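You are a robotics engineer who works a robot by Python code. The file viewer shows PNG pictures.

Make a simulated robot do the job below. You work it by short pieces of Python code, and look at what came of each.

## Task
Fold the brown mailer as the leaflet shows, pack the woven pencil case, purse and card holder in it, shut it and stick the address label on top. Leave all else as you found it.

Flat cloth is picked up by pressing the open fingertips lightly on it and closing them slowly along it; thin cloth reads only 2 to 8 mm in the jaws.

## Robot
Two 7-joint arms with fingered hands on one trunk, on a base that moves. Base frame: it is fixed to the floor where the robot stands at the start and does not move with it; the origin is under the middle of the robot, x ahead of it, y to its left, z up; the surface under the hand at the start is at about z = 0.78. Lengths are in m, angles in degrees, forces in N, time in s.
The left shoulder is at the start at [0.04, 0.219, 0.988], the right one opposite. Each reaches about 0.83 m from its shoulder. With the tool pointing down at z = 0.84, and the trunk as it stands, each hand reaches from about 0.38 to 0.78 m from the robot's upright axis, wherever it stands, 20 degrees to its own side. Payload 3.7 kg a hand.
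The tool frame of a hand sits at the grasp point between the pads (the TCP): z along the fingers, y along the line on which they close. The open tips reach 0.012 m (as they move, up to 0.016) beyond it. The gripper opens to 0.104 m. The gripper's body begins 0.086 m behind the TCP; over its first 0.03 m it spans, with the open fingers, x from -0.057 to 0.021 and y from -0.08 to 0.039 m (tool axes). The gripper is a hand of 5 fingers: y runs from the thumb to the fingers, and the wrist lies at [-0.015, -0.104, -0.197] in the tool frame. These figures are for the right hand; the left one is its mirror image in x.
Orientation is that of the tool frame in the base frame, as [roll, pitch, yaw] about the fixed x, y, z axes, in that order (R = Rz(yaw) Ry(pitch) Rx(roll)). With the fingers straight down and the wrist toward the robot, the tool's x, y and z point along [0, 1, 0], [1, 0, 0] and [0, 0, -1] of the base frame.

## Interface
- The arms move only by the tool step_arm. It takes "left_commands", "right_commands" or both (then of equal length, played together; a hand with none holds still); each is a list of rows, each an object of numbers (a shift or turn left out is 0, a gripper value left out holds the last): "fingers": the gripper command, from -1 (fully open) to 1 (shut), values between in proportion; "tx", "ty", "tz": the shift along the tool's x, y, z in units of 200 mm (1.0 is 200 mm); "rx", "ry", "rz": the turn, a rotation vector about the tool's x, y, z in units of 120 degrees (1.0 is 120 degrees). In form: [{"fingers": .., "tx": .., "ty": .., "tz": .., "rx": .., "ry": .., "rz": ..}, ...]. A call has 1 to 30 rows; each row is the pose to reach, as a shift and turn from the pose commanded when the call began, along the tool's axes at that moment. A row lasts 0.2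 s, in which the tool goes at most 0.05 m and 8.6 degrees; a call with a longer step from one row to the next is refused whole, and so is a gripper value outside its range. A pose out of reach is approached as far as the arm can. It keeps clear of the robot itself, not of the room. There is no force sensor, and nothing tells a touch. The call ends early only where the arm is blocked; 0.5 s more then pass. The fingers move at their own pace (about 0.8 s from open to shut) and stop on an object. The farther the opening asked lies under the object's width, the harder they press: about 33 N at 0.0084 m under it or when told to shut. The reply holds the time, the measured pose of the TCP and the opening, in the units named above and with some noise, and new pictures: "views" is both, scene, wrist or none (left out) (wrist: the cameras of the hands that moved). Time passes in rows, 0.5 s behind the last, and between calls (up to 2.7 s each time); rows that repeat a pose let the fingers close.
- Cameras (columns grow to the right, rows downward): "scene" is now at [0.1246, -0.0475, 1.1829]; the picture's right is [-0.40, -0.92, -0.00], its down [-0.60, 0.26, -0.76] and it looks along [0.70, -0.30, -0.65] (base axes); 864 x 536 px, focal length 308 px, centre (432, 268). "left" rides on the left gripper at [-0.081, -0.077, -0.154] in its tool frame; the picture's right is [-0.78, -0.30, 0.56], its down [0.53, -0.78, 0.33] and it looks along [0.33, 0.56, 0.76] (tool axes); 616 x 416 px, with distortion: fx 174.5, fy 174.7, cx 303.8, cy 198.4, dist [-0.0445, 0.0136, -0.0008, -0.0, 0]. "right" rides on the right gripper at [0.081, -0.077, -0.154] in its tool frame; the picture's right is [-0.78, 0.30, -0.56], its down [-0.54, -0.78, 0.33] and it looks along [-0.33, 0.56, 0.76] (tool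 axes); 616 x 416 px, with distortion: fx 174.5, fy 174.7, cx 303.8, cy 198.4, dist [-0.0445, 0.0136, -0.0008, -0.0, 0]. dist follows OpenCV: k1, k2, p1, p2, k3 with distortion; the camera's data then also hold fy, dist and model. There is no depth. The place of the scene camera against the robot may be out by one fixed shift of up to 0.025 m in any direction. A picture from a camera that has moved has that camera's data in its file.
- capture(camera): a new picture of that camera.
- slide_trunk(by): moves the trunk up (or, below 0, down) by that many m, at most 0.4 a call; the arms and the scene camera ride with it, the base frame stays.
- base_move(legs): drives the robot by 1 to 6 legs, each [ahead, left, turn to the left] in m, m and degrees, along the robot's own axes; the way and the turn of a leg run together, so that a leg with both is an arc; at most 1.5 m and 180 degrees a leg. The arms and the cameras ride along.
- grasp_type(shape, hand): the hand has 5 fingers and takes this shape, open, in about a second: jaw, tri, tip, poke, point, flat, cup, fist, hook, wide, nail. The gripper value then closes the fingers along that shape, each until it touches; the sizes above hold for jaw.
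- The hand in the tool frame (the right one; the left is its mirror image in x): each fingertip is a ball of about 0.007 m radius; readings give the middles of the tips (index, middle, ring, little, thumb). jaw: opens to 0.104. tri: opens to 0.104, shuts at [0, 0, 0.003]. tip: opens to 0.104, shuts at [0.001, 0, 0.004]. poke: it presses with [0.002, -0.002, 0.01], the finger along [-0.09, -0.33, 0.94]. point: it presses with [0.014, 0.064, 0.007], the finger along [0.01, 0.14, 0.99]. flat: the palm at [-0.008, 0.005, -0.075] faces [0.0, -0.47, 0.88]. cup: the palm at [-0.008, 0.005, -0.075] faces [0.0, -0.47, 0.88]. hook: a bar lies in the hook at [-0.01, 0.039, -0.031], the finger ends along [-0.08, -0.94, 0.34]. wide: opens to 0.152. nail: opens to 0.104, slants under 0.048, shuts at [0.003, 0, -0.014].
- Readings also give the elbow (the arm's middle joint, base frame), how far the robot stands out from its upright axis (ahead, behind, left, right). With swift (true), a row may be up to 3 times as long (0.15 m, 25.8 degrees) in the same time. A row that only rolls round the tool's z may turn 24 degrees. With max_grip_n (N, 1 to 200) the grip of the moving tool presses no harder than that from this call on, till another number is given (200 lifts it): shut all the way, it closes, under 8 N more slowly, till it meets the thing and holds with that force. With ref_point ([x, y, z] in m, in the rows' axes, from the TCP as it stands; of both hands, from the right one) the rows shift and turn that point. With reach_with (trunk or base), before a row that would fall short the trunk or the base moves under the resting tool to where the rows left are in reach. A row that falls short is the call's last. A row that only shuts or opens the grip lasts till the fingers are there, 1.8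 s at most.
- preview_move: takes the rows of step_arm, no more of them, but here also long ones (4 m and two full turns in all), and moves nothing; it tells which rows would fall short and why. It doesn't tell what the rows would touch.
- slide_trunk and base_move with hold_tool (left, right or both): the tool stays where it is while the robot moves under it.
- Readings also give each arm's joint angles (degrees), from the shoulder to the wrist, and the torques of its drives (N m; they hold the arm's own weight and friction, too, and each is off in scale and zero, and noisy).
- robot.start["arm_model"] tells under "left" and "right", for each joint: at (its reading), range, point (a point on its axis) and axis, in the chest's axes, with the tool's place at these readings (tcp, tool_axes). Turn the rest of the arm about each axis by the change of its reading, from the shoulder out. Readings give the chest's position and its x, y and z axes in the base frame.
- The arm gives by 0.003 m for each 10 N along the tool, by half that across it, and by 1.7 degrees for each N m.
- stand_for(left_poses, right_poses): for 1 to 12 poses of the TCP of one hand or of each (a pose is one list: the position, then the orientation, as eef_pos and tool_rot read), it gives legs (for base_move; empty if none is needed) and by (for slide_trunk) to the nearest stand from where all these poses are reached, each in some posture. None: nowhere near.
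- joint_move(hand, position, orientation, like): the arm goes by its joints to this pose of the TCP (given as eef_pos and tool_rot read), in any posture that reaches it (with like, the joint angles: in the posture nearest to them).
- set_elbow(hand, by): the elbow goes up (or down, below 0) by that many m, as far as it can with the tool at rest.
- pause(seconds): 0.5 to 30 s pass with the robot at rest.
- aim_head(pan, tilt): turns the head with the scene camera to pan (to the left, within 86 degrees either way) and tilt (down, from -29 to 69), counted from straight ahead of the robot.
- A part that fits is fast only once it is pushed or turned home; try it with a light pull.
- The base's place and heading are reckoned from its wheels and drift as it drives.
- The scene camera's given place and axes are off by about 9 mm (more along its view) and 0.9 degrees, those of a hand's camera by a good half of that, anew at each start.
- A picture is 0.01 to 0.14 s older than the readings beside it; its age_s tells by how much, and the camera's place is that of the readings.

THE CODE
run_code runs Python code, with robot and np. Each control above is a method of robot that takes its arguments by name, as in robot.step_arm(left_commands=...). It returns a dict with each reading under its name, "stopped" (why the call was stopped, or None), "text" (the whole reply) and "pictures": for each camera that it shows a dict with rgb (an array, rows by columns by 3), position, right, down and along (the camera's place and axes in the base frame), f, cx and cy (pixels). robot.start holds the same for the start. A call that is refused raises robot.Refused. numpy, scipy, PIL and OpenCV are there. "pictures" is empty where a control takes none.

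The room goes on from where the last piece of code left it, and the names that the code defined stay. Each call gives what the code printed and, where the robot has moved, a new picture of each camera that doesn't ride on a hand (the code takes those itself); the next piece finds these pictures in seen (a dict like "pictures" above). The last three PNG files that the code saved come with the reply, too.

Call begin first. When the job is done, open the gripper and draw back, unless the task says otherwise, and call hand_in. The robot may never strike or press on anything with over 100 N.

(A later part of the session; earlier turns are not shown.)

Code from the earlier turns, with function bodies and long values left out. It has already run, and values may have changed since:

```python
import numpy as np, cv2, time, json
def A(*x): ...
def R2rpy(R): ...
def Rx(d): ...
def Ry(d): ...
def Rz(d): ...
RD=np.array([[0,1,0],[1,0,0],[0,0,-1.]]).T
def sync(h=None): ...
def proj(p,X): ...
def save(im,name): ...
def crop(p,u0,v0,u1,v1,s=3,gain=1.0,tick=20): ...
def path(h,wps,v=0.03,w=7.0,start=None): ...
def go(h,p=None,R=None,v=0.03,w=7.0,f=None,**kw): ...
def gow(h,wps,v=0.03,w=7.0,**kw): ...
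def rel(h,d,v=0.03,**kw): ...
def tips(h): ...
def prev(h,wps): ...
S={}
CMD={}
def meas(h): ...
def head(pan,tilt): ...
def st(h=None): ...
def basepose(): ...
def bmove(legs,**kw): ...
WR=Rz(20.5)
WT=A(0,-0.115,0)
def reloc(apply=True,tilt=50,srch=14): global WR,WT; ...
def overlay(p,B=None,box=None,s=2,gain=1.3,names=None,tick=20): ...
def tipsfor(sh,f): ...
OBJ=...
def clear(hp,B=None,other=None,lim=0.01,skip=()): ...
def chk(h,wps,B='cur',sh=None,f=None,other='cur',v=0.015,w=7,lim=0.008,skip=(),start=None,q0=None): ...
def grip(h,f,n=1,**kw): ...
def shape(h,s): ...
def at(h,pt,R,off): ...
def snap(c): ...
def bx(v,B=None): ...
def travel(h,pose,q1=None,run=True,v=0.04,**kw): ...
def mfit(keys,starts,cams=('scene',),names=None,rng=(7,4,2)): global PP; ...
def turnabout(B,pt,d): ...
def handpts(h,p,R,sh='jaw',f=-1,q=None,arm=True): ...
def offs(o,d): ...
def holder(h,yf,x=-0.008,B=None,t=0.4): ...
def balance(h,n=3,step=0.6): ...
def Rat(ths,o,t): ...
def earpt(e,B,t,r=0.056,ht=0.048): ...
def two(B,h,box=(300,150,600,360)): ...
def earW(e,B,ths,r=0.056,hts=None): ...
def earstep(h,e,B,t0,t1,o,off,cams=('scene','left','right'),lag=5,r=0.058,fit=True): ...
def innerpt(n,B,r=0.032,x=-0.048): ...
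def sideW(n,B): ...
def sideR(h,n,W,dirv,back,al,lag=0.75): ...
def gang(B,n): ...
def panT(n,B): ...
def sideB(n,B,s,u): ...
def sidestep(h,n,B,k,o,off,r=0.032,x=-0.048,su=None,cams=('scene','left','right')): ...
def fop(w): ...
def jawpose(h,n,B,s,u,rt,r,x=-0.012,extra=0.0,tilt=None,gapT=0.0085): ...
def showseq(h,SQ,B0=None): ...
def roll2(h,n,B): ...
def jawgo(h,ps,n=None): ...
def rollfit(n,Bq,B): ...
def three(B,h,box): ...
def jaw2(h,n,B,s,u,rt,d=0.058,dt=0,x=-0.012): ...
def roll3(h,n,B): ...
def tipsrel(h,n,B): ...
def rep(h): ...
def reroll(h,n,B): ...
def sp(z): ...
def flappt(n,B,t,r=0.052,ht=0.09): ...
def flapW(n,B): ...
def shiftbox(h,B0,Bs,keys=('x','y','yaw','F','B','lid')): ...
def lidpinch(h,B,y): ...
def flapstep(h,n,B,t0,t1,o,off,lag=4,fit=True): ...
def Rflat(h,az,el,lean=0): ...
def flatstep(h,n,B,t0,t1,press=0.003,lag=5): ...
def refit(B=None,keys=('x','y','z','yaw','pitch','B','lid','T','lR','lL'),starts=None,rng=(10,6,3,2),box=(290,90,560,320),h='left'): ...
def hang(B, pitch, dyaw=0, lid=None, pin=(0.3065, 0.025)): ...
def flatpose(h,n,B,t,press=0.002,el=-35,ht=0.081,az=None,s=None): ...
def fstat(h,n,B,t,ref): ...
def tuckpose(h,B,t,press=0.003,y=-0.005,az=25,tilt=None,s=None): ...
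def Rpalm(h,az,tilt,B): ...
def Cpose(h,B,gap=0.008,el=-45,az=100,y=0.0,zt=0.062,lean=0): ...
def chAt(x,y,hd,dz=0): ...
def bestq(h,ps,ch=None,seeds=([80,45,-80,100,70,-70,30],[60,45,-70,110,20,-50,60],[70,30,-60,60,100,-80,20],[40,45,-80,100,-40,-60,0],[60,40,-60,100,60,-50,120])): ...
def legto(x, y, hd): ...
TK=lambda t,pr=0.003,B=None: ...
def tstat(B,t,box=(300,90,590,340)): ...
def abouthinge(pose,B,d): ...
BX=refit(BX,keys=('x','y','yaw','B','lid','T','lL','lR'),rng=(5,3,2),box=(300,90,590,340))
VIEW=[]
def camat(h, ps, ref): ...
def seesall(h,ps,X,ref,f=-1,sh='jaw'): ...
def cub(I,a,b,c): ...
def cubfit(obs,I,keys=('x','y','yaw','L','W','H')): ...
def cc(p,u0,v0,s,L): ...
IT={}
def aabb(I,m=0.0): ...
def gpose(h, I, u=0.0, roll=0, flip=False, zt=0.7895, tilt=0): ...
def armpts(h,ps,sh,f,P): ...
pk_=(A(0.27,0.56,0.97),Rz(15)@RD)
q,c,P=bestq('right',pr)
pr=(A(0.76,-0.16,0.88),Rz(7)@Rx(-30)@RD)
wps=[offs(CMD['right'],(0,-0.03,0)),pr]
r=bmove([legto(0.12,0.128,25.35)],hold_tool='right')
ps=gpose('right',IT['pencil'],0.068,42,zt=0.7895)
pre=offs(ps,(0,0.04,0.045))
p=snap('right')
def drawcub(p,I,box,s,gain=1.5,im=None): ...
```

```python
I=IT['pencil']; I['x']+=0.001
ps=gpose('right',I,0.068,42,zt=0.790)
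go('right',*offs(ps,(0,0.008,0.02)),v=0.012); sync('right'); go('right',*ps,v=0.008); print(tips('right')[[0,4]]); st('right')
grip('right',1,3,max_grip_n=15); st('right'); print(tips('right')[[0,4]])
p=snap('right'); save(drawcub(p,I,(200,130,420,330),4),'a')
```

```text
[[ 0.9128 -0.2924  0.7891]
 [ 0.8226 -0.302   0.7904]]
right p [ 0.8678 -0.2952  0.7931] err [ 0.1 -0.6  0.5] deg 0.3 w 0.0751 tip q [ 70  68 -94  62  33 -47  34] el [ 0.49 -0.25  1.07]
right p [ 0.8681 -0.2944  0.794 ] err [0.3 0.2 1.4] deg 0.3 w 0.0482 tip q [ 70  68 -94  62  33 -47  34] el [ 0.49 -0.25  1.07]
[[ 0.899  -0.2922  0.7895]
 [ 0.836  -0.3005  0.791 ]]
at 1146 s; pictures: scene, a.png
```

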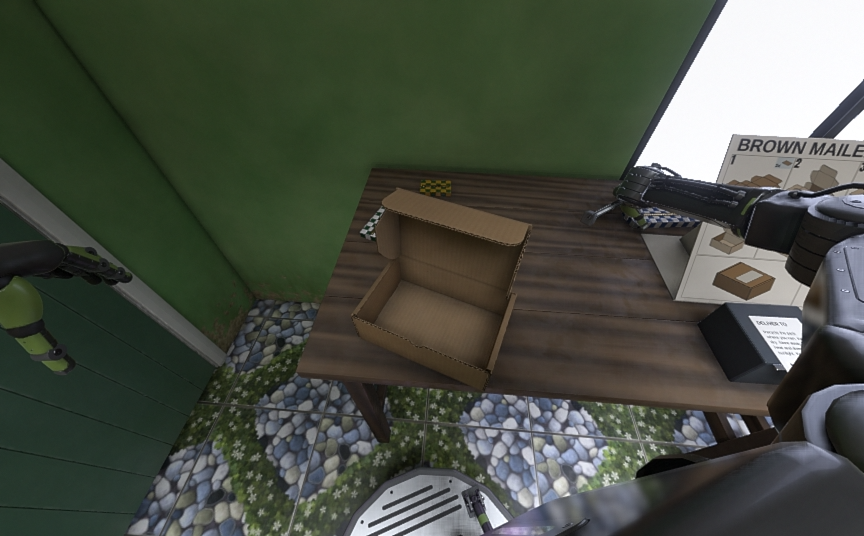

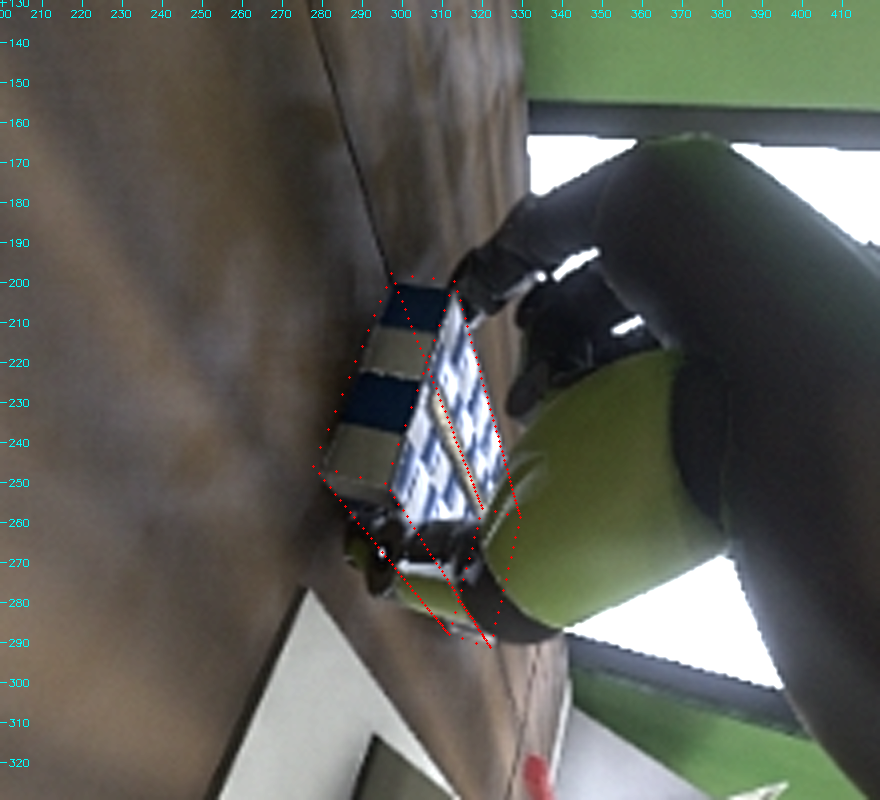

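```python
c=CMD['right']; d=Rz(97)@A(1,0,0)
wps=[offs(c,(0,0,0.003)),offs(c,d*0.19+A(0,0,0.003)),offs(c,d*0.27+A(-0.03,0,0.003))]
chk('right',wps,f=fop(0.05),lim=0.035,skip=('under','pencil','table'))
gow('right',wps[:1],v=0.003); gow('right',wps[1:],v=0.015); rel('right',[0,0,-0.0025],v=0.003); st('right')
grip('right',fop(0.076),3,max_grip_n=200); rel('right',[0,0.0,0.06],v=0.015)
I2=dict(I,x=I['x']+d[0]*0.27-0.03,y=I['y']+d[1]*0.27); OBJ['pencil']=aabb(I2); print(I2)
shape('right','jaw'); grip('right',fop(0.08),2)
pre=offs(gpose('right',I2,0.0,0),(0,0,0.06)); chk('right',[pre],lim=0.035,skip=('under',)); go('right',*pre)
p=snap('right'); save(drawcub(p,I2,(150,110,420,340),4),'a')
```

```text
r [ 0.868 -0.295  0.796] m59  foot:f4/13
r [ 0.845 -0.106  0.796] m38  foot:f4/15
r [ 0.805 -0.027  0.796] m26  lid:fore/34 lR:fore/34
right p [ 0.8053 -0.0269  0.795 ] err [ 0.5 -0.3  1.9] deg 0.3 w 0.048 tip q [ 71  48 -92  83  26 -85  52] el [ 0.54 -0.16  1.04]
{'x': np.float64(0.813689046036775), 'y': np.float64(-0.09642498307420733), 'yaw': 97.24997405357598, 'L': 0.17509535861721892, 'W': 0.05566499828182243, 'H': 0.017862322942206042}
r [ 0.814 -0.096  0.853] m30
at 1162 s; pictures: scene, a.png
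```

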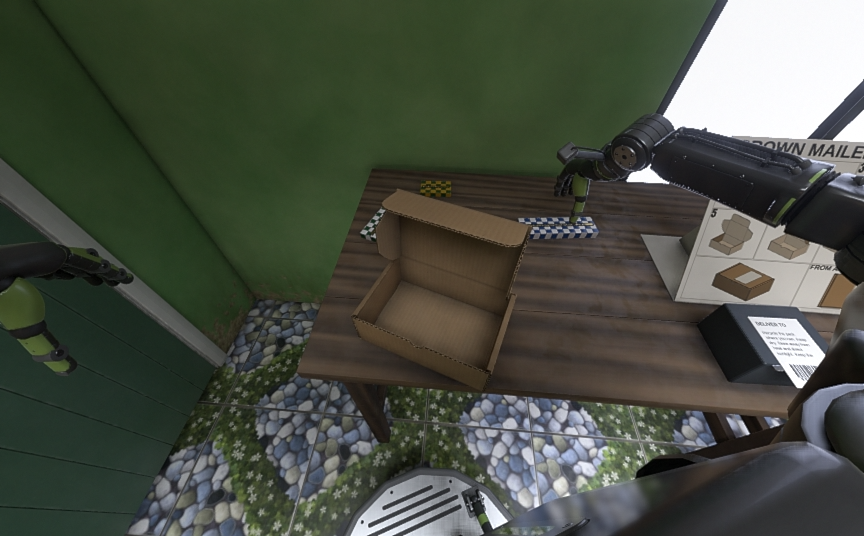

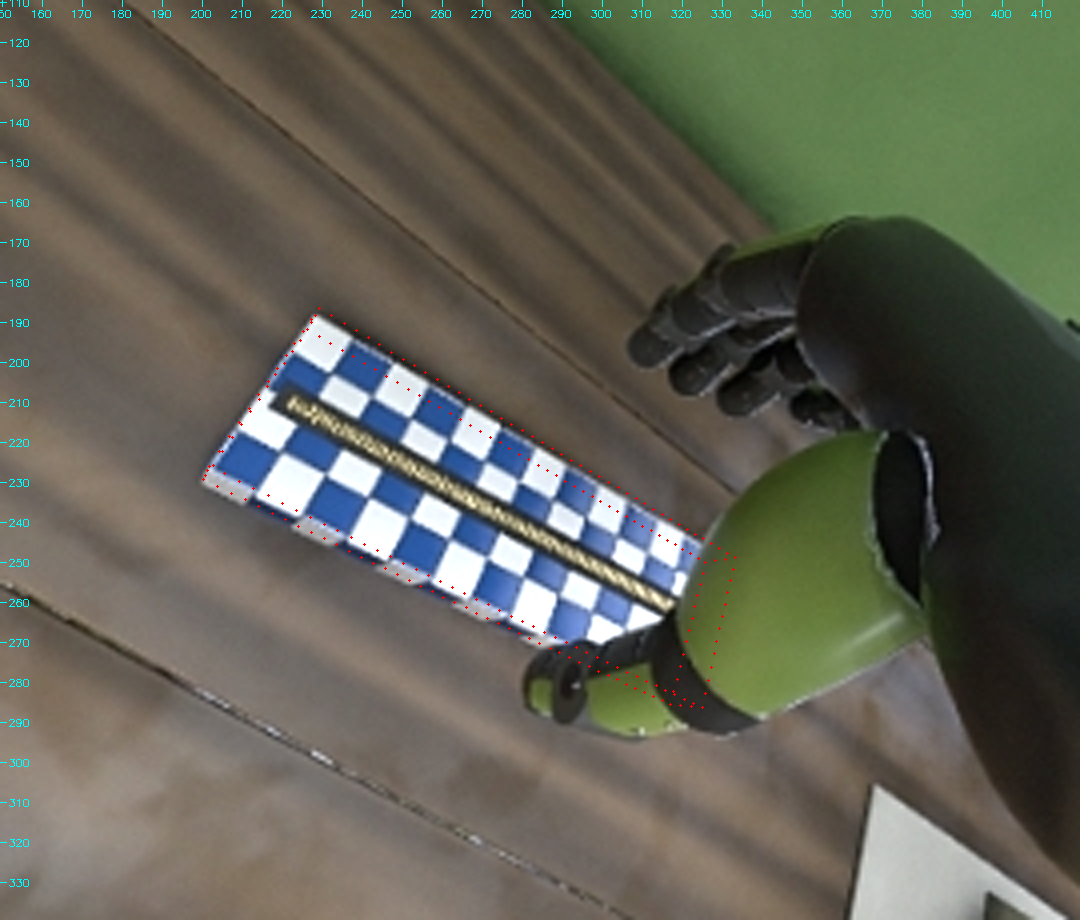

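```python
I2=cubfit(cc(p,150,110,4,[((1,-1,1),(316,314)),((1,1,1),(202,480))])+[(p,(0.0,1,1),tuple(proj(p,cub(I2,0,1,1))[0]+A(-0.5,1.0)))],dict(I2,W=0.0535),keys=('x','y','yaw'))
IT['pencil']=I2
ps=gpose('right',I2,0.003,0,zt=0.7895)
go('right',*offs(ps,(0,0,0.025)),v=0.015); sync('right'); go('right',*offs(ps,(0,0,0.025))); go('right',*ps,v=0.008); print(tips('right'))
grip('right',1,3,max_grip_n=15); st('right'); print(tips('right'))
G0=meas('right'); rel('right',[0,0,0.012],v=0.004); rel('right',[0,0,0.06],v=0.015); st('right')
def held(h,I,G):
    p,R=meas(h); Qr=R@G[1].T; c=p+Qr@(A(I['x'],I['y'],I.get('z',0.78))-G[0]); return dict(I,x=c[0],y=c[1],z=c[2],yaw=I['yaw']+R2rpy(Qr)[2])
p=snap('right'); ps_=snap('scene'); Ih=held('right',I2,G0)
save(np.hstack([drawcub(p,Ih,(180,130,420,330),3),drawcub(ps_,Ih,(500,140,620,240),6)]),'a')
```

```text
{'x': 0.8111, 'y': -0.0968, 'yaw': 97.7917, 'L': 0.1751, 'W': 0.0535, 'H': 0.0179} rms 0.98
[[ 0.8552 -0.0818  0.7878]
 [ 0.8573 -0.0997  0.788 ]
 [ 0.8583 -0.1155  0.792 ]
 [ 0.8634 -0.1311  0.8071]
 [ 0.761  -0.1014  0.7891]]
right p [ 0.8089 -0.0943  0.7924] err [-1.8 -0.5 -0.6] deg 0.3 w 0.0472 jaw q [ 62  73 -78  84  59 -44  42] el [ 0.47 -0.28  1.07]
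[[ 0.8384 -0.0841  0.7875]
 [ 0.8417 -0.1014  0.7889]
 [ 0.8436 -0.1174  0.7919]
 [ 0.8414 -0.1334  0.8048]
 [ 0.7761 -0.0981  0.7894]]
right p [ 0.8082 -0.0966  0.864 ] err [-2.5 -2.8 -1. ] deg 0.3 w 0.0469 jaw q [ 70  76 -76  88  64 -53  38] el [ 0.46 -0.29  1.1 ]
at 1171 s; pictures: scene, a.png
```

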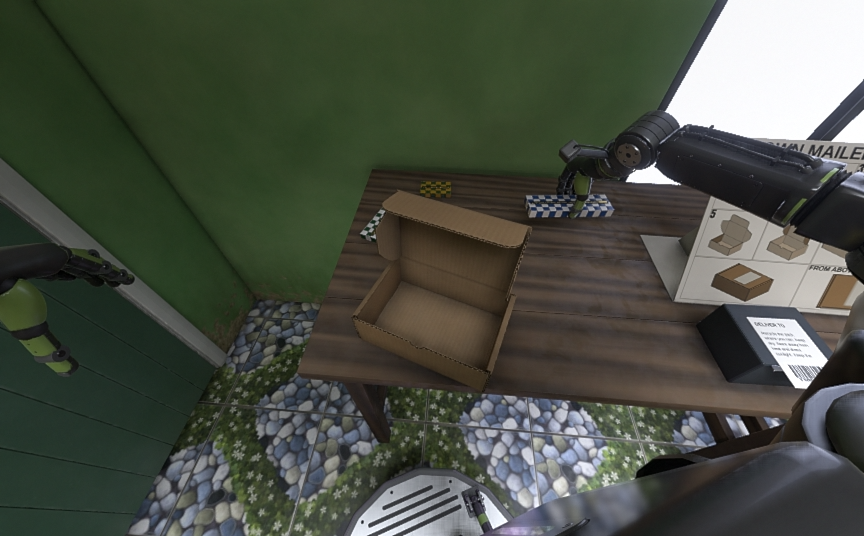

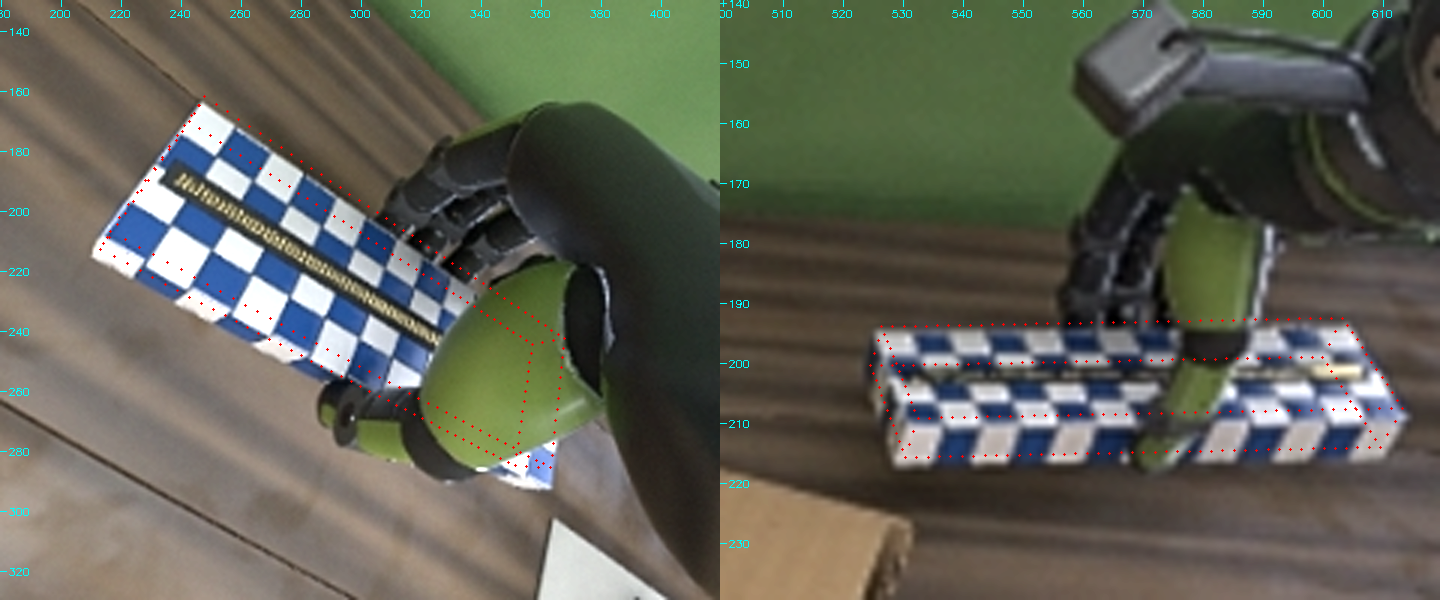

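```python
I2=dict(I2,x=I2['x']-0.002,yaw=I2['yaw']-1.2)
def placepose(I,G,B,cx,cy,zb,yawrel=90):
    Qr=Rz(B['yaw']+yawrel-I['yaw']); c=bx([cx,cy,zb],B); return (c+Qr@(G[0]-A(I['x'],I['y'],I.get('z',0.78))),Qr@G[1])
def packway(I,G,B,cx=0.0,cy=0.0,zb=0.783,yawrel=90): return [placepose(I,G,B,x,cy,z,yawrel) for x,z in((-0.10,0.885),(-0.03,0.872),(cx,0.86),(cx,zb+0.012),(cx,zb))]
W=packway(I2,G0,BX)
for b in((-0.02,0.127,0),(-0.02,0.22,-10),(-0.06,0.127,15),(-0.04,0.2,0)):
    ch=chAt(*b); print(b)
    for ps in (W[0],W[2],W[4]):
        q,c,P=bestq('right',ps,ch); print('   ',np.round(ps[0],3),np.round(q).astype(int),int(c),np.round(P[3],2),clear(armpts('right',ps,'jaw',fop(0.066),P),BX,None,0.02,skip=('table','under','pencil')))
```

```text
(-0.02, 0.127, 0)
    [0.423 0.201 0.897] [  96    0 -101   99   61  -95  117] 2 [ 0.34 -0.07  1.15] {}
    [0.518 0.169 0.872] [ 79   5 -86  84  42 -94  94] 1 [ 0.34 -0.1   1.07] {'lid': ('f2', 15)}
    [0.518 0.169 0.795] [ 64   3 -80  80  26 -92  89] 0 [ 0.31 -0.09  0.99] {'base': ('f1', 2), 'F': ('f4', 16), 'B': ('f2', 13)}
(-0.02, 0.22, -10)
    [0.423 0.201 0.897] [ 91   7 -96 106  53 -95 107] 2 [ 0.29 -0.07  1.12] {}
    [0.518 0.169 0.872] [ 78   8 -85  87  41 -89  85] 0 [ 0.29 -0.08  1.06] {'lid': ('f2', 15)}
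    [0.518 0.169 0.795] [ 64   7 -80  83  27 -86  80] 0 [ 0.26 -0.07  0.99] {'base': ('f1', 2), 'F': ('f4', 16), 'B': ('f2', 13)}
(-0.06, 0.127, 15)
    [0.423 0.201 0.897] [  96   18 -102  105   61  -97  120] 2 [ 0.35 -0.07  1.15] {}
    [0.518 0.169 0.872] [ 79  24 -84  91  43 -96  96] 0 [ 0.35 -0.1   1.07] {'lid': ('f2', 15)}
    [0.518 0.169 0.795] [ 63  21 -75  86  28 -94  91] 0 [ 0.32 -0.09  0.99] {'base': ('f1', 2), 'F': ('f4', 16), 'B': ('f2', 13)}
(-0.04, 0.2, 0)
    [0.423 0.201 0.897] [ 92  14 -98 108  55 -96 111] 2 [ 0.31 -0.07  1.13] {}
    [0.518 0.169 0.872] [ 78  16 -84  90  41 -92  88] 0 [ 0.31 -0.09  1.06] {'lid': ('f2', 15)}
    [0.518 0.169 0.795] [ 63  15 -77  85  27 -89  84] 0 [ 0.28 -0.08  0.99] {'base': ('f1', 2), 'F': ('f4', 16), 'B': ('f2', 13)}
at 1171 s; pictures: none, as the robot has not moved
```

```python
del OBJ['pencil']
go('right',A(0.75,-0.16,0.90),None,v=0.02)
r=bmove([legto(-0.075,0.15,25.6)]); st(); head(-25,50)
BX=refit(BX,keys=('x','y','yaw','B','lid','T','lL','lR'),rng=(8,5,3,2),box=(290,90,560,330),h='right')
W=packway(I2,G0,BX)
wps=[(A(0.44,-0.10,0.93),Rz(-5)@RD),(A(0.40,0.06,0.92),W[0][1])]+W
chk('right',wps,f=fop(0.05),lim=0.03,skip=('under','table')); print(prev('right',wps)[:80])
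```

```text
base [-0.0739  0.152   0.    ] 25.453723457016284
left p [0.1929 0.5844 0.9703] err [0. 0. 0.] deg 0.0 w 0.0955 jaw q [ 112   76 -103  128   74  -66   46] el [-0.18  0.68  1.15]
right p [ 0.5526 -0.1374  0.8973] err [0. 0. 0.] deg 0.0 w 0.0467 jaw q [ 69  93 -74 101  70 -52  34] el [ 0.2  -0.31  1.12]
mfit {'x': 0.5159, 'y': 0.1683, 'yaw': -18.1, 'B': 86.5, 'lid': 1.0, 'T': 81.3, 'lL': 87.1, 'lR': 90.6} scores [0.78]
r [ 0.44 -0.1   0.93] m13  
r [0.4  0.06 0.92] m5  
r [0.422 0.202 0.897] m8  F:f0/29
r [0.488 0.18  0.884] m18  F:f4/20
r [0.517 0.171 0.872] m22  F:f4/23 lid:f2/19
r [0.517 0.171 0.807] m24  F:f4/17 lid:f2/17 B:f2/16 base:f1/14
r [0.517 0.171 0.795] m26  base:f1/2 F:f4/17 B:f2/15 lid:f3/25
every row is in reach
right fingertips at the last pose, as now bent (base frame
at 1180 s; pictures: scene, a.png
```

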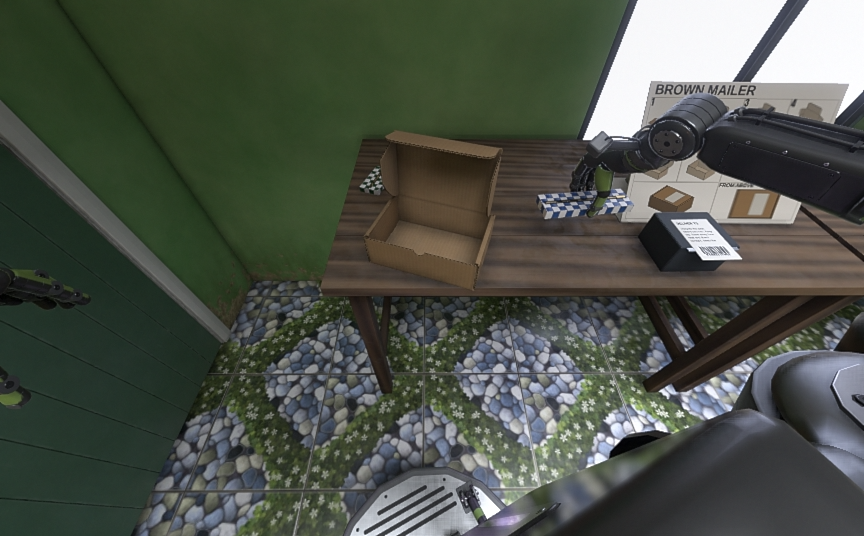

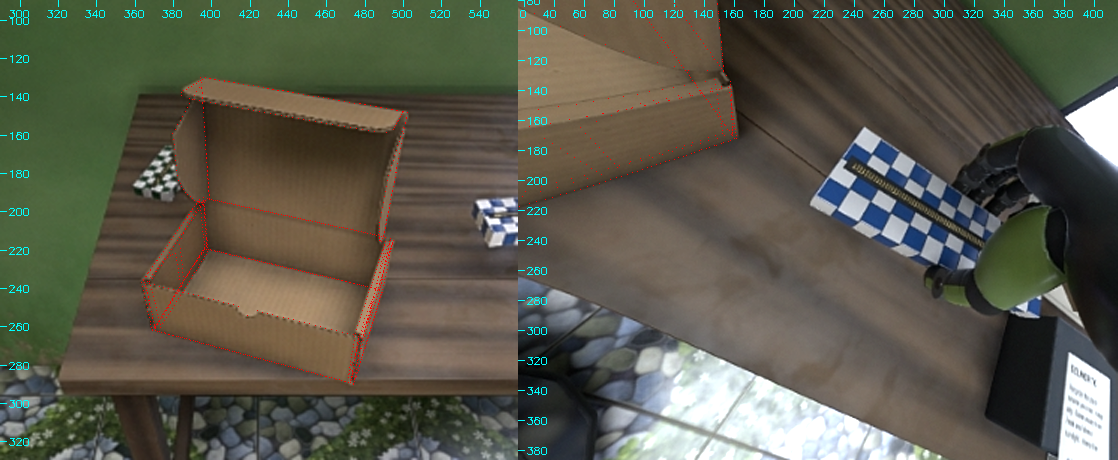

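```python
def itempts(I,G,ps):
    L=A([cub(I,a,b,c) for a in np.linspace(-1,1,15) for b in(-1,0,1) for c in(0,1)]); Qr=ps[1]@G[1].T
    P=ps[0]+(L-G[0])@Qr.T; return (P,np.zeros(len(P)),['item']*len(P))
def chkitem(h,wps,I,G,lim=0.03,skip=('under',)):
    cur=CMD[h]
    for wp in wps:
        Wd={}
        for s in path(h,[wp[:2]],0.01,4,start=cur):
            for k,x in clear(itempts(I,G,s),BX,None,lim,skip).items(): Wd[k]=min(Wd.get(k,999),x[1])
        cur=wp; print('item',np.round(wp[0],3),Wd)
r=bmove([legto(-0.11,0.15,25.5)])
BX=refit(BX,keys=('x','y','yaw'),rng=(5,3,2),box=(290,90,560,330),h='right')
W=packway(I2,G0,BX)
wps=[(A(0.40,-0.07,0.92),Rz(-5)@RD),(A(0.385,0.07,0.91),W[0][1])]+W
chk('right',wps,f=fop(0.05),lim=0.03,skip=('under','table')); chkitem('right',wps,I2,G0)
```

```text
base [-0.1095  0.1493  0.    ] 25.553723457016282
mfit {'x': 0.5159, 'y': 0.1684, 'yaw': -18.1} scores [0.77]
r [ 0.4  -0.07  0.92] m10  
r [0.385 0.07  0.91 ] m8  
r [0.422 0.202 0.897] m13  F:f0/29
r [0.488 0.18  0.884] m20  F:f4/20
r [0.517 0.171 0.872] m24  F:f4/23 lid:f2/19
r [0.517 0.171 0.807] m27  F:f4/17 lid:f2/17 B:f2/16 base:f1/14
r [0.517 0.171 0.795] m29  base:f1/2 F:f4/17 B:f2/15 lid:f3/25
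item [ 0.4  -0.07  0.92] {}
item [0.385 0.07  0.91 ] {}
item [0.422 0.202 0.897] {'F': 27, 'pR': 30, 'iR': 30}
item [0.488 0.18  0.884] {'F': 18, 'pL': 25, 'iL': 25, 'pR': 25, 'iR': 25}
item [0.517 0.171 0.872] {'F': 27, 'eFL': 26, 'pL': 21, 'iL': 21, 'eFR': 26, 'pR': 21, 'iR': 21, 'sL': 28, 'lL': 23, 'sR': 28, 'lR': 21, 'eBL': 26, 'eBR': 26}
item [0.517 0.171 0.807] {'eFL': 24, 'eBL': 24, 'sL': 28, 'pL': 20, 'iL': 20, 'lL': 26, 'eFR': 24, 'eBR': 24, 'sR': 28, 'pR': 20, 'iR': 20, 'lR': 25, 'table': 15, 'base': 13}
item [0.517 0.171 0.795] {'table': 3, 'base': 1, 'eFL': 24, 'eBL': 24, 'sL': 28, 'iL': 20, 'eFR': 24, 'eBR': 24, 'sR': 28, 'iR': 20}
at 1183 s; pictures: scene, a.png
```

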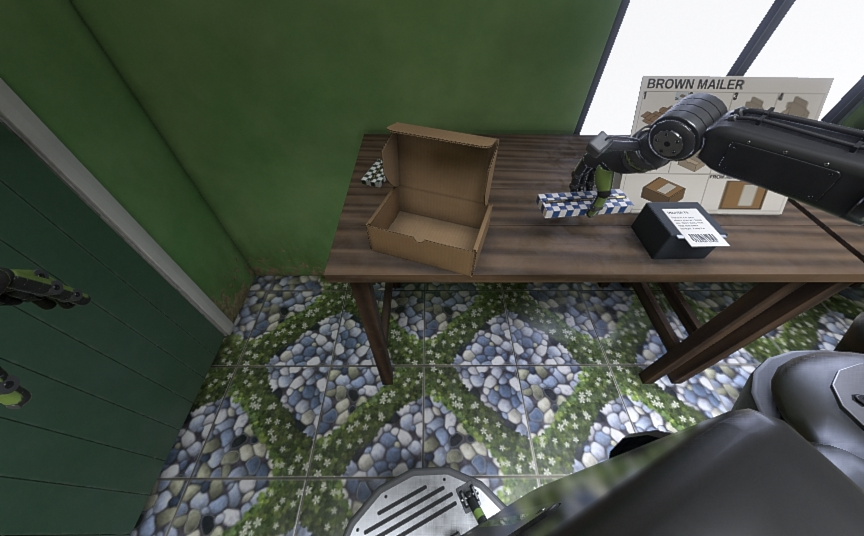

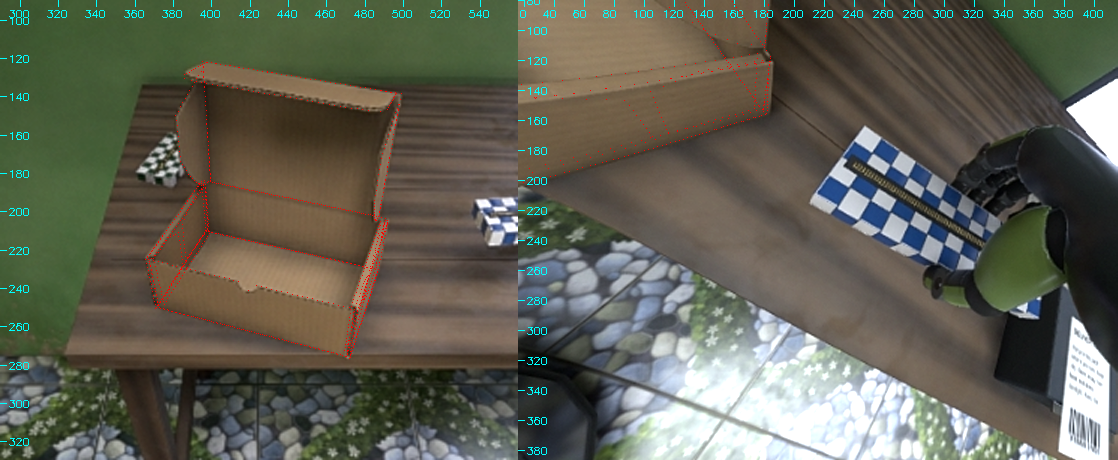

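```python
gow('right',wps[:4],v=0.02,w=5); sync('right'); go('right',*W[1]); st('right')
B1=refit(BX,keys=('x','y','yaw'),rng=(4,3,2),box=(290,90,560,330),h='right')
Ih=held('right',I2,G0); save(drawcub(PP['right'],Ih,(100,80,440,380),3,im=overlay(PP['right'],B1,box=(100,80,440,380),s=3)),'b')
```

```text
right p [0.4889 0.1796 0.8836] err [ 0.7 -0.4 -0.8] deg 0.3 w 0.0467 jaw q [ 79  41 -83  99  45 -97  98] el [ 0.33 -0.1   1.07]
mfit {'x': 0.516, 'y': 0.1681, 'yaw': -18.3} scores [0.78]
at 1191 s; pictures: scene, a.png, b.png
```

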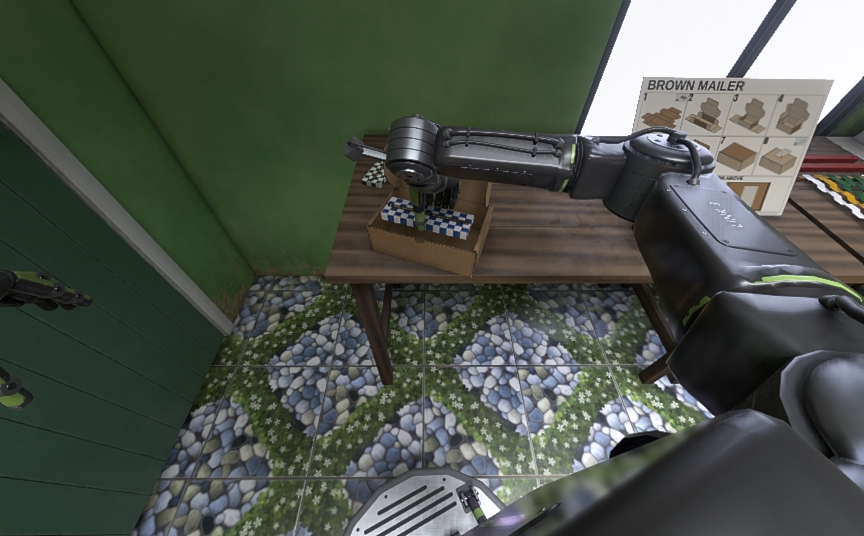

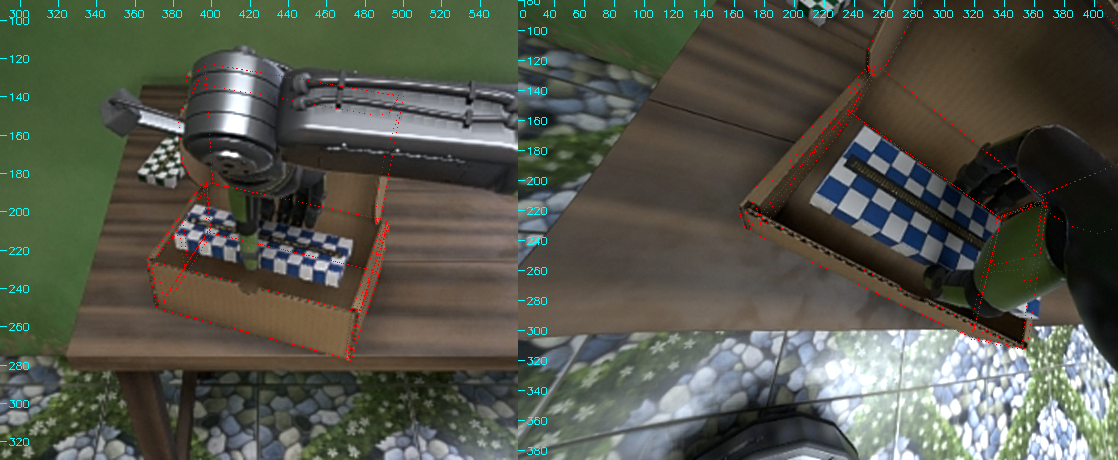

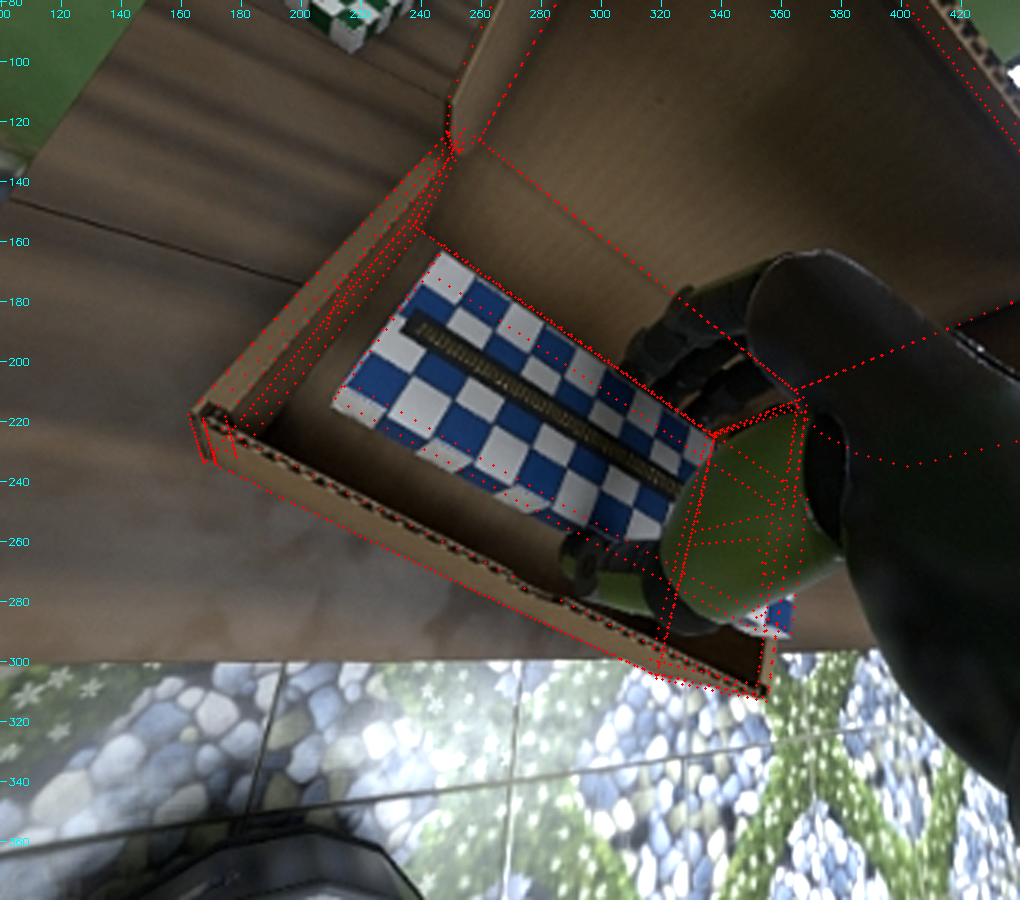

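```python
BX=B1; W=packway(I2,G0,BX,cx=0.002,zb=0.7825)
gow('right',W[2:4],v=0.012); sync('right'); go('right',*W[3]); go('right',*W[4],v=0.005); st('right'); print(tips('right')[[0,1,4]])
grip('right',fop(0.064),3,max_grip_n=200); Ip=held('right',I2,G0); Ip['z']=0.782
gow('right',[W[3],W[2],W[1],W[0]],v=0.012)
BX=refit(BX,keys=('x','y','yaw','B','lid','T'),rng=(4,3,2),box=(290,90,560,330),h='right')
save(drawcub(PP['right'],Ip,(150,80,440,330),3,im=overlay(PP['right'],BX,box=(150,80,440,330),s=3)),'b'); IT['pencil']=Ip
```

```text
right p [0.5171 0.169  0.7962] err [-1.6 -0.8  1.3] deg 0.2 w 0.0467 jaw q [ 72  39 -86  89  38 -85  98] el [ 0.32 -0.09  1.04]
[[0.5493 0.165  0.7923]
 [0.5438 0.1487 0.7928]
 [0.4848 0.1789 0.7921]]
mfit {'x': 0.5156, 'y': 0.1682, 'yaw': -18.6, 'B': 79.9, 'lid': 11.3, 'T': 76.3} scores [0.77]
at 1203 s; pictures: scene, a.png, b.png
```

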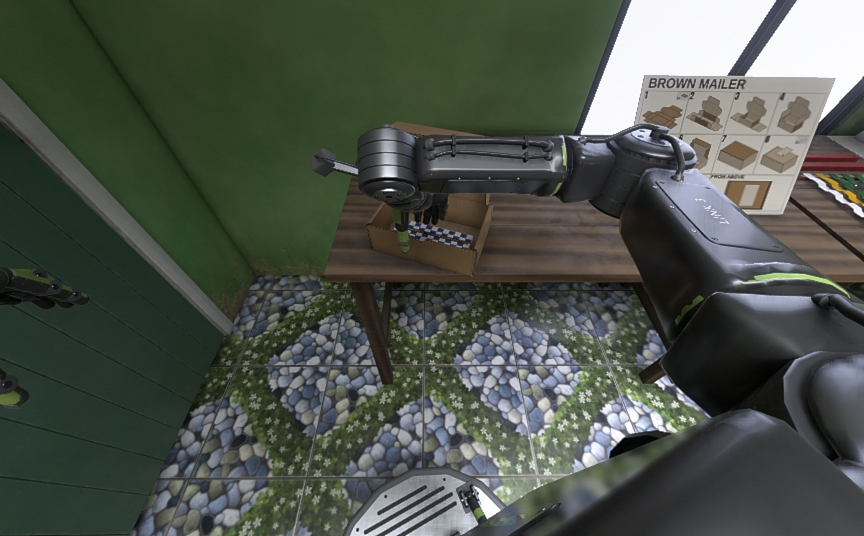

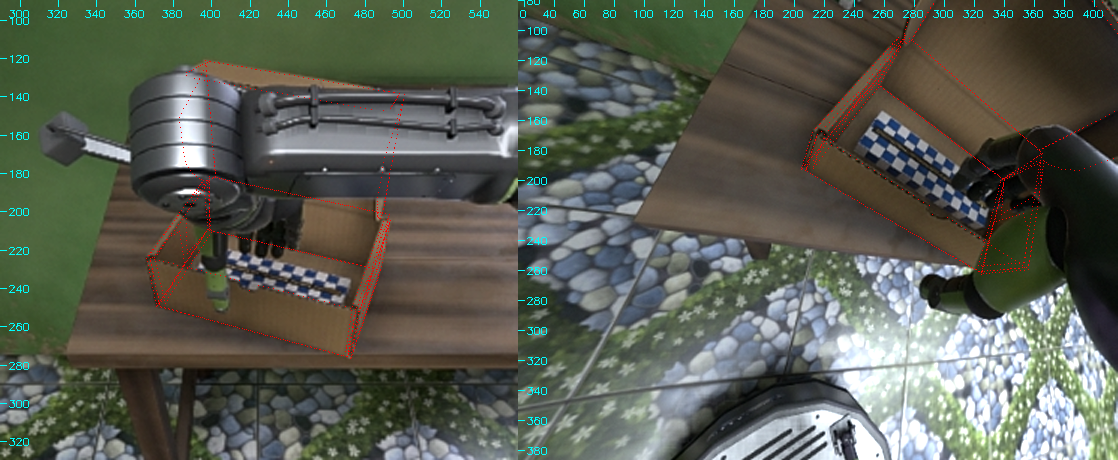

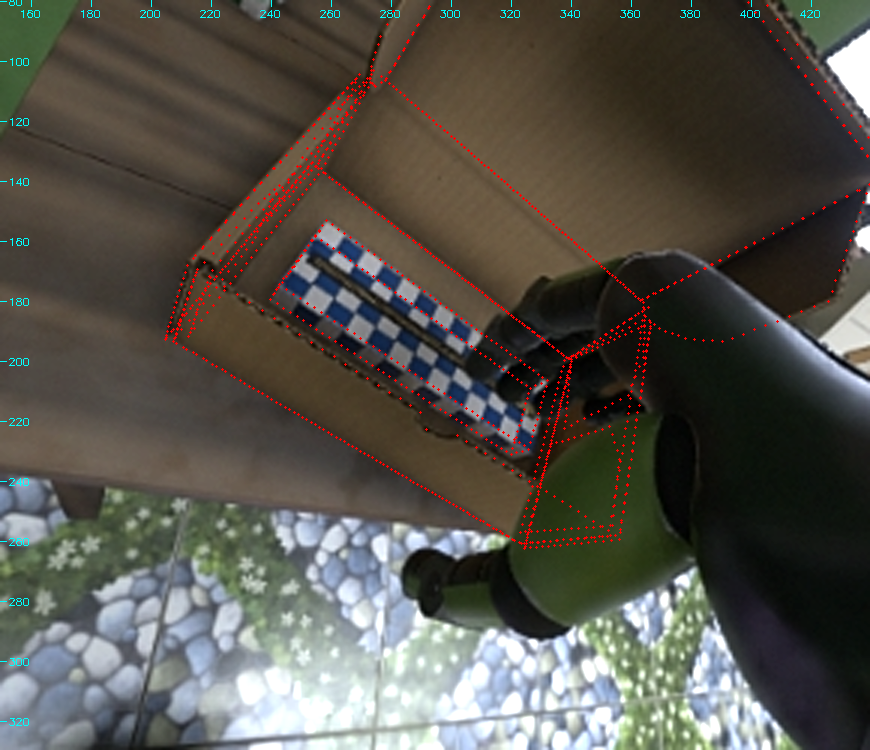

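```python
BX=dict(BX,B=87,lid=1.3,T=77)
def search(h,poses,f,xs,ys,hds,dzs=(0,),skip=('table','under'),top=5,sh='jaw'):
    L=[]
    for x in xs:
      for y in ys:
        if np.hypot(x-0.47,y-0.33)<0.345: continue
        for hd in hds:
          for dz in dzs:
            ch=chAt(x,y,hd,dz); tot=0; out=[]
            for ps in poses:
                q,c,P=bestq(h,ps,ch,seeds=([70,40,-75,70,60,-60,30],[60,45,-70,90,100,-70,-50],[60,40,-70,90,20,-70,100]))
                if c>25: tot=1e3; break
                cl=clear(armpts(h,ps,sh,f,P),BX,None,0.06,skip); m=min([v[1] for v in cl.values()]+[60]); tot+=c+max(0,45-m)*0.5+max(0,55-q[3])*0.2; out.append((np.round(q).astype(int).tolist(),m))
            if tot<1e3: L.append((round(tot,1),(x,y,hd,dz),out))
    L.sort(key=lambda a:a[0])
    for l in L[:top]: print(h,l)
t0=time.time()
for h,flip in(('left',False),('right',True)):
    ps=gpose(h,IT['purse'],0,0,flip); print('purse',h,R2rpy(ps[1]@RD.T)[2].round())
    search(h,[ps],fop(0.075),(0.1,0.16,0.2),(-0.1,0.0,0.1,0.18),(-45,-25,0,25),skip=('table','under','purse'))
for h in('left','right'):
    ps=gpose(h,IT['card'],0,0); print('card',h)
    search(h,[ps],fop(0.075),(0.16,0.2),(-0.1,0.0,0.1,0.18),(-45,-25,0,25,45),skip=('table','under','card','wall'))
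print(time.time()-t0)
```

```text
purse left -107.0
left (np.float64(0.6), (0.2, 0.1, -25, 0), [([59, 70, -69, 68, 121, -78, -94], 60)])
left (np.float64(0.8), (0.2, 0.0, -25, 0), [([57, 73, -69, 54, 125, -87, -109], 60)])
left (np.float64(0.9), (0.16, 0.1, -45, 0), [([52, 95, -84, 67, 146, -71, -110], 60)])
left (np.float64(1.5), (0.1, 0.18, -45, 0), [([51, 79, -66, 52, 131, -78, -100], 60)])
left (np.float64(1.6), (0.16, 0.1, -25, 0), [([62, 61, -66, 52, 117, -85, -98], 60)])
purse right 73.0
right (np.float64(5.9), (0.2, 0.1, 25, 0), [([71, 21, -79, 62, 79, -48, -10], 34)])
right (np.float64(23.7), (0.16, 0.1, 25, 0), [([72, 15, -75, 46, 85, -50, -24], 1)])
right (np.float64(29.3), (0.2, 0.0, 25, 0), [([74, -4, -74, 27, 82, -48, -24], 6)])
right (np.float64(48.3), (0.1, 0.18, 25, 0), [([72, 19, -68, 35, 92, -55, -43], -42)])
card left
left (np.float64(0.3), (0.2, 0.0, -45, 0), [([45, 94, -72, 87, 57, -40, 66], 46)])
left (np.float64(0.5), (0.2, -0.1, -45, 0), [([41, 101, -78, 79, 75, -25, 48], 56)])
left (np.float64(0.5), (0.2, 0.1, -25, 0), [([65, 48, -70, 70, 43, -62, 58], 60)])
left (np.float64(0.6), (0.2, 0.1, -45, 0), [([51, 83, -69, 89, 48, -55, 72], 55)])
left (np.float64(0.7), (0.16, 0.1, -45, 0), [([54, 77, -68, 77, 52, -53, 63], 52)])
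card right
right (np.float64(0.5), (0.2, 0.1, 45, 0), [([63, 54, -70, 72, 42, -65, 67], 50)])
right (np.float64(0.7), (0.2, 0.0, 45, 0), [([69, 36, -71, 53, 39, -66, 66], 60)])
right (np.float64(7.6), (0.16, 0.1, 45, 0), [([65, 49, -69, 58, 44, -61, 59], 31)])
right (np.float64(10.5), (0.16, 0.0, 45, 0), [([72, 28, -69, 33, 42, -58, 54], 34)])
right (np.float64(14.0), (0.2, 0.1, 25, 0), [([72, 17, -72, 41, 41, -59, 53], 23)])
11.93629002571106
at 1203 s; pictures: none, as the robot has not moved
```

```python
def rob(x,y,z,yaw=0,tilt=0):
    o,Rb=basepose(); return (o+Rb@A(x,y,z),Rb@Rz(yaw)@Ry(tilt)@RD)
ps=rob(0.33,-0.40,1.0,-15,-10); q,c,P=bestq('right',ps); print(np.round(q),c); travel('right',ps,q)
ps=rob(0.28,0.50,1.08,0,-10); q,c,P=bestq('left',ps); print(np.round(q),c); travel('left',ps,q)
r=bmove([[0,0,-25.5]]); p=reloc()
st()
```

```text
[ 80. 113. -66. 142.  69. -63.  52.] 41.96237093879795
jplan cost 14.8 worst 0.000
[ 96. 122. -63. 121. 103. -72.   2.] 1.2006353098252385
jplan cost 57.9 worst 0.196
base [-0.1102  0.1531  0.    ] -1.746276542983716
reloc 391 [0.0004 0.0004 0.032 ] med 0.0001
left p [0.1887 0.6402 1.08  ] err [-0.3  0.1  0. ] deg 0.2 w 0.0955 jaw q [125 116 -80 120  94 -87   4] el [-0.16  0.67  1.05]
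right p [ 0.2071 -0.261   1.0011] err [ 0.2  0.2 -0.1] deg 0.2 w 0.0636 jaw q [ 128  111 -103  143   66  -82   46] el [-0.16 -0.37  1.06]
at 1221 s; pictures: scene
```

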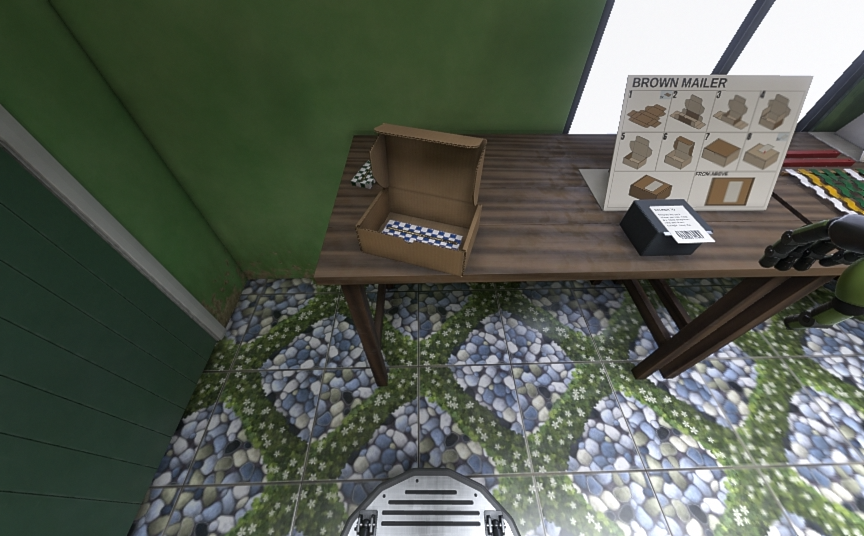

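```python
BX=refit(BX,keys=('x','y','yaw'),rng=(6,4,2),box=(290,90,560,330))
r=bmove([[0,0,-25]]); r=bmove([legto(0.05,0.10,-28)]); head(25,50); st()
BX=refit(BX,keys=('x','y','yaw'),rng=(8,5,3,2),box=(290,110,560,350))
```

```text
mfit {'x': 0.5182, 'y': 0.158, 'yaw': -19.0} scores [0.81]
base [-0.1125  0.152   0.    ] -27.614268751193638
base [0.0516 0.1014 0.    ] -28.314268751193655
left p [0.5374 0.4071 1.0788] err [-0.7  2.8  0.3] deg 0.1 w 0.0955 jaw q [125 116 -80 120  94 -87   4] el [0.24 0.59 1.05]
right p [ 0.1527 -0.4093  1.0003] err [-2.9  0.6 -0.3] deg 0.2 w 0.0636 jaw q [ 128  111 -103  143   66  -82   46] el [-0.22 -0.34  1.06]
mfit {'x': 0.5189, 'y': 0.1488, 'yaw': -20.2} scores [0.79]
at 1230 s; pictures: scene, a.png
```

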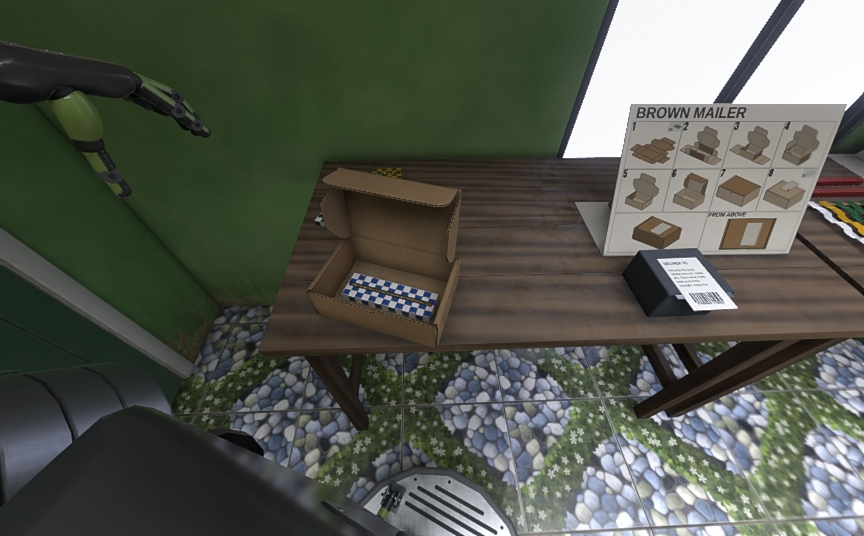

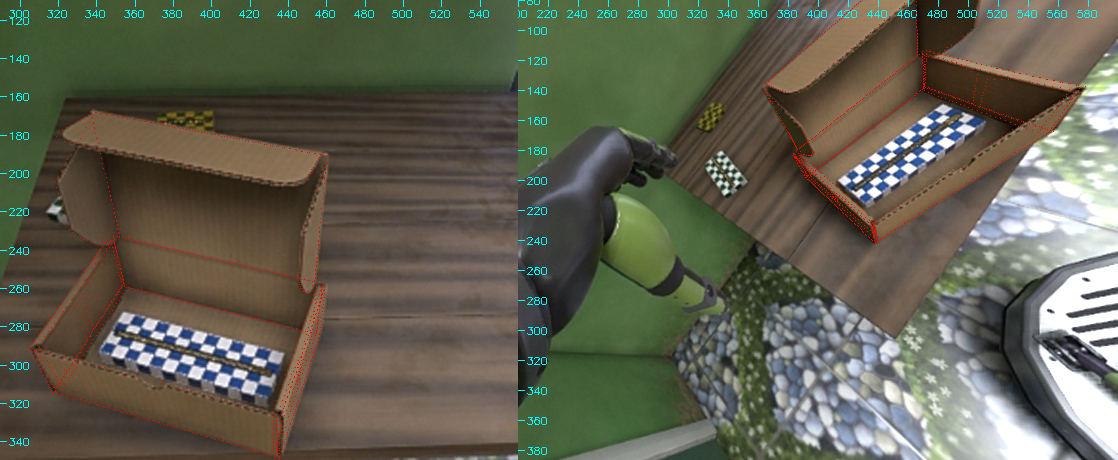

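```python
def regbox(Bm,Bref):
    # turn the work frame about the robot, then shift it, so that the measured box lands on the reference
    global WR,WT
    o=basepose()[0]; a=A(Bm['x'],Bm['y'],0)-o; b=A(Bref['x'],Bref['y'],0)-o
    d=0.5*(np.degrees(np.arctan2(b[1],b[0])-np.arctan2(a[1],a[0]))+Bref['yaw']-Bm['yaw']); Q=Rz(d); t=o+b-Q@(o+a)
    WR=Q@WR; WT=Q@WT+t
    for h in CMD: CMD[h]=(Q@CMD[h][0]+t,Q@CMD[h][1])
    print('regbox %.2f'%d); return dict(Bm,x=Bref['x'],y=Bref['y'],yaw=Bm['yaw']+d)
BREF=dict(x=0.5182,y=0.158,yaw=-19.0)
BX=regbox(BX,BREF)
for k in('purse','card','pencil'):
    I=IT[k]; c=A(0.517,0.1668,0); v=A(0.5182,0.158,0)+Rz(-0.85)@(A(I['x'],I['y'],0)-c); IT[k]=dict(I,x=v[0],y=v[1],yaw=I['yaw']-0.85)
for k in('purse','card'): OBJ[k]=aabb(IT[k])
OBJ['foot']=([0.61,-0.74,0.77],[0.805,-0.298,0.785]); OBJ['strut']=([0.69,-0.40,0.78],[0.795,-0.385,1.0]); OBJ['disp']=([0.40,-0.425,0.78],[0.565,-0.293,0.865]); LEAFO=A(0.61,-0.298,0.78)
r=bmove([legto(0.18,0.09,R2rpy(basepose()[1])[2])]); print([l for l in r['text'].split('\n') if 'short' in l or 'stands' in l])
ps=gpose('left',IT['purse'],0,0); pre=offs(ps,(0,0,0.08)); q,c,P=bestq('left',pre,seeds=([59,70,-69,68,121,-78,-94],)); print(np.round(q),c)
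grip('left',fop(0.08),2)
travel('left',pre,q); st('left')
p=snap('left'); save(drawcub(p,IT['purse'],(200,120,440,340),4),'a'); save(drawcub(p,IT['card'],(0,0,616,416),2),'b')
```

```text
regbox 1.16
base [0.1757 0.0899 0.    ] -26.553042277526114
['stands out: [0.391, 0.372, 0.574, 0.59]']
[ 64.  70. -60.  65. 117. -90. -89.] 1.5138220693873095
jplan cost 39.2 worst 0.031
left p [0.7866 0.3076 0.8743] err [-2.  -0.3  1.3] deg 0.5 w 0.0824 jaw q [ 88  71 -96  64 130 -83 -93] el [0.55 0.48 1.11]
at 1239 s; pictures: scene, a.png, b.png
```

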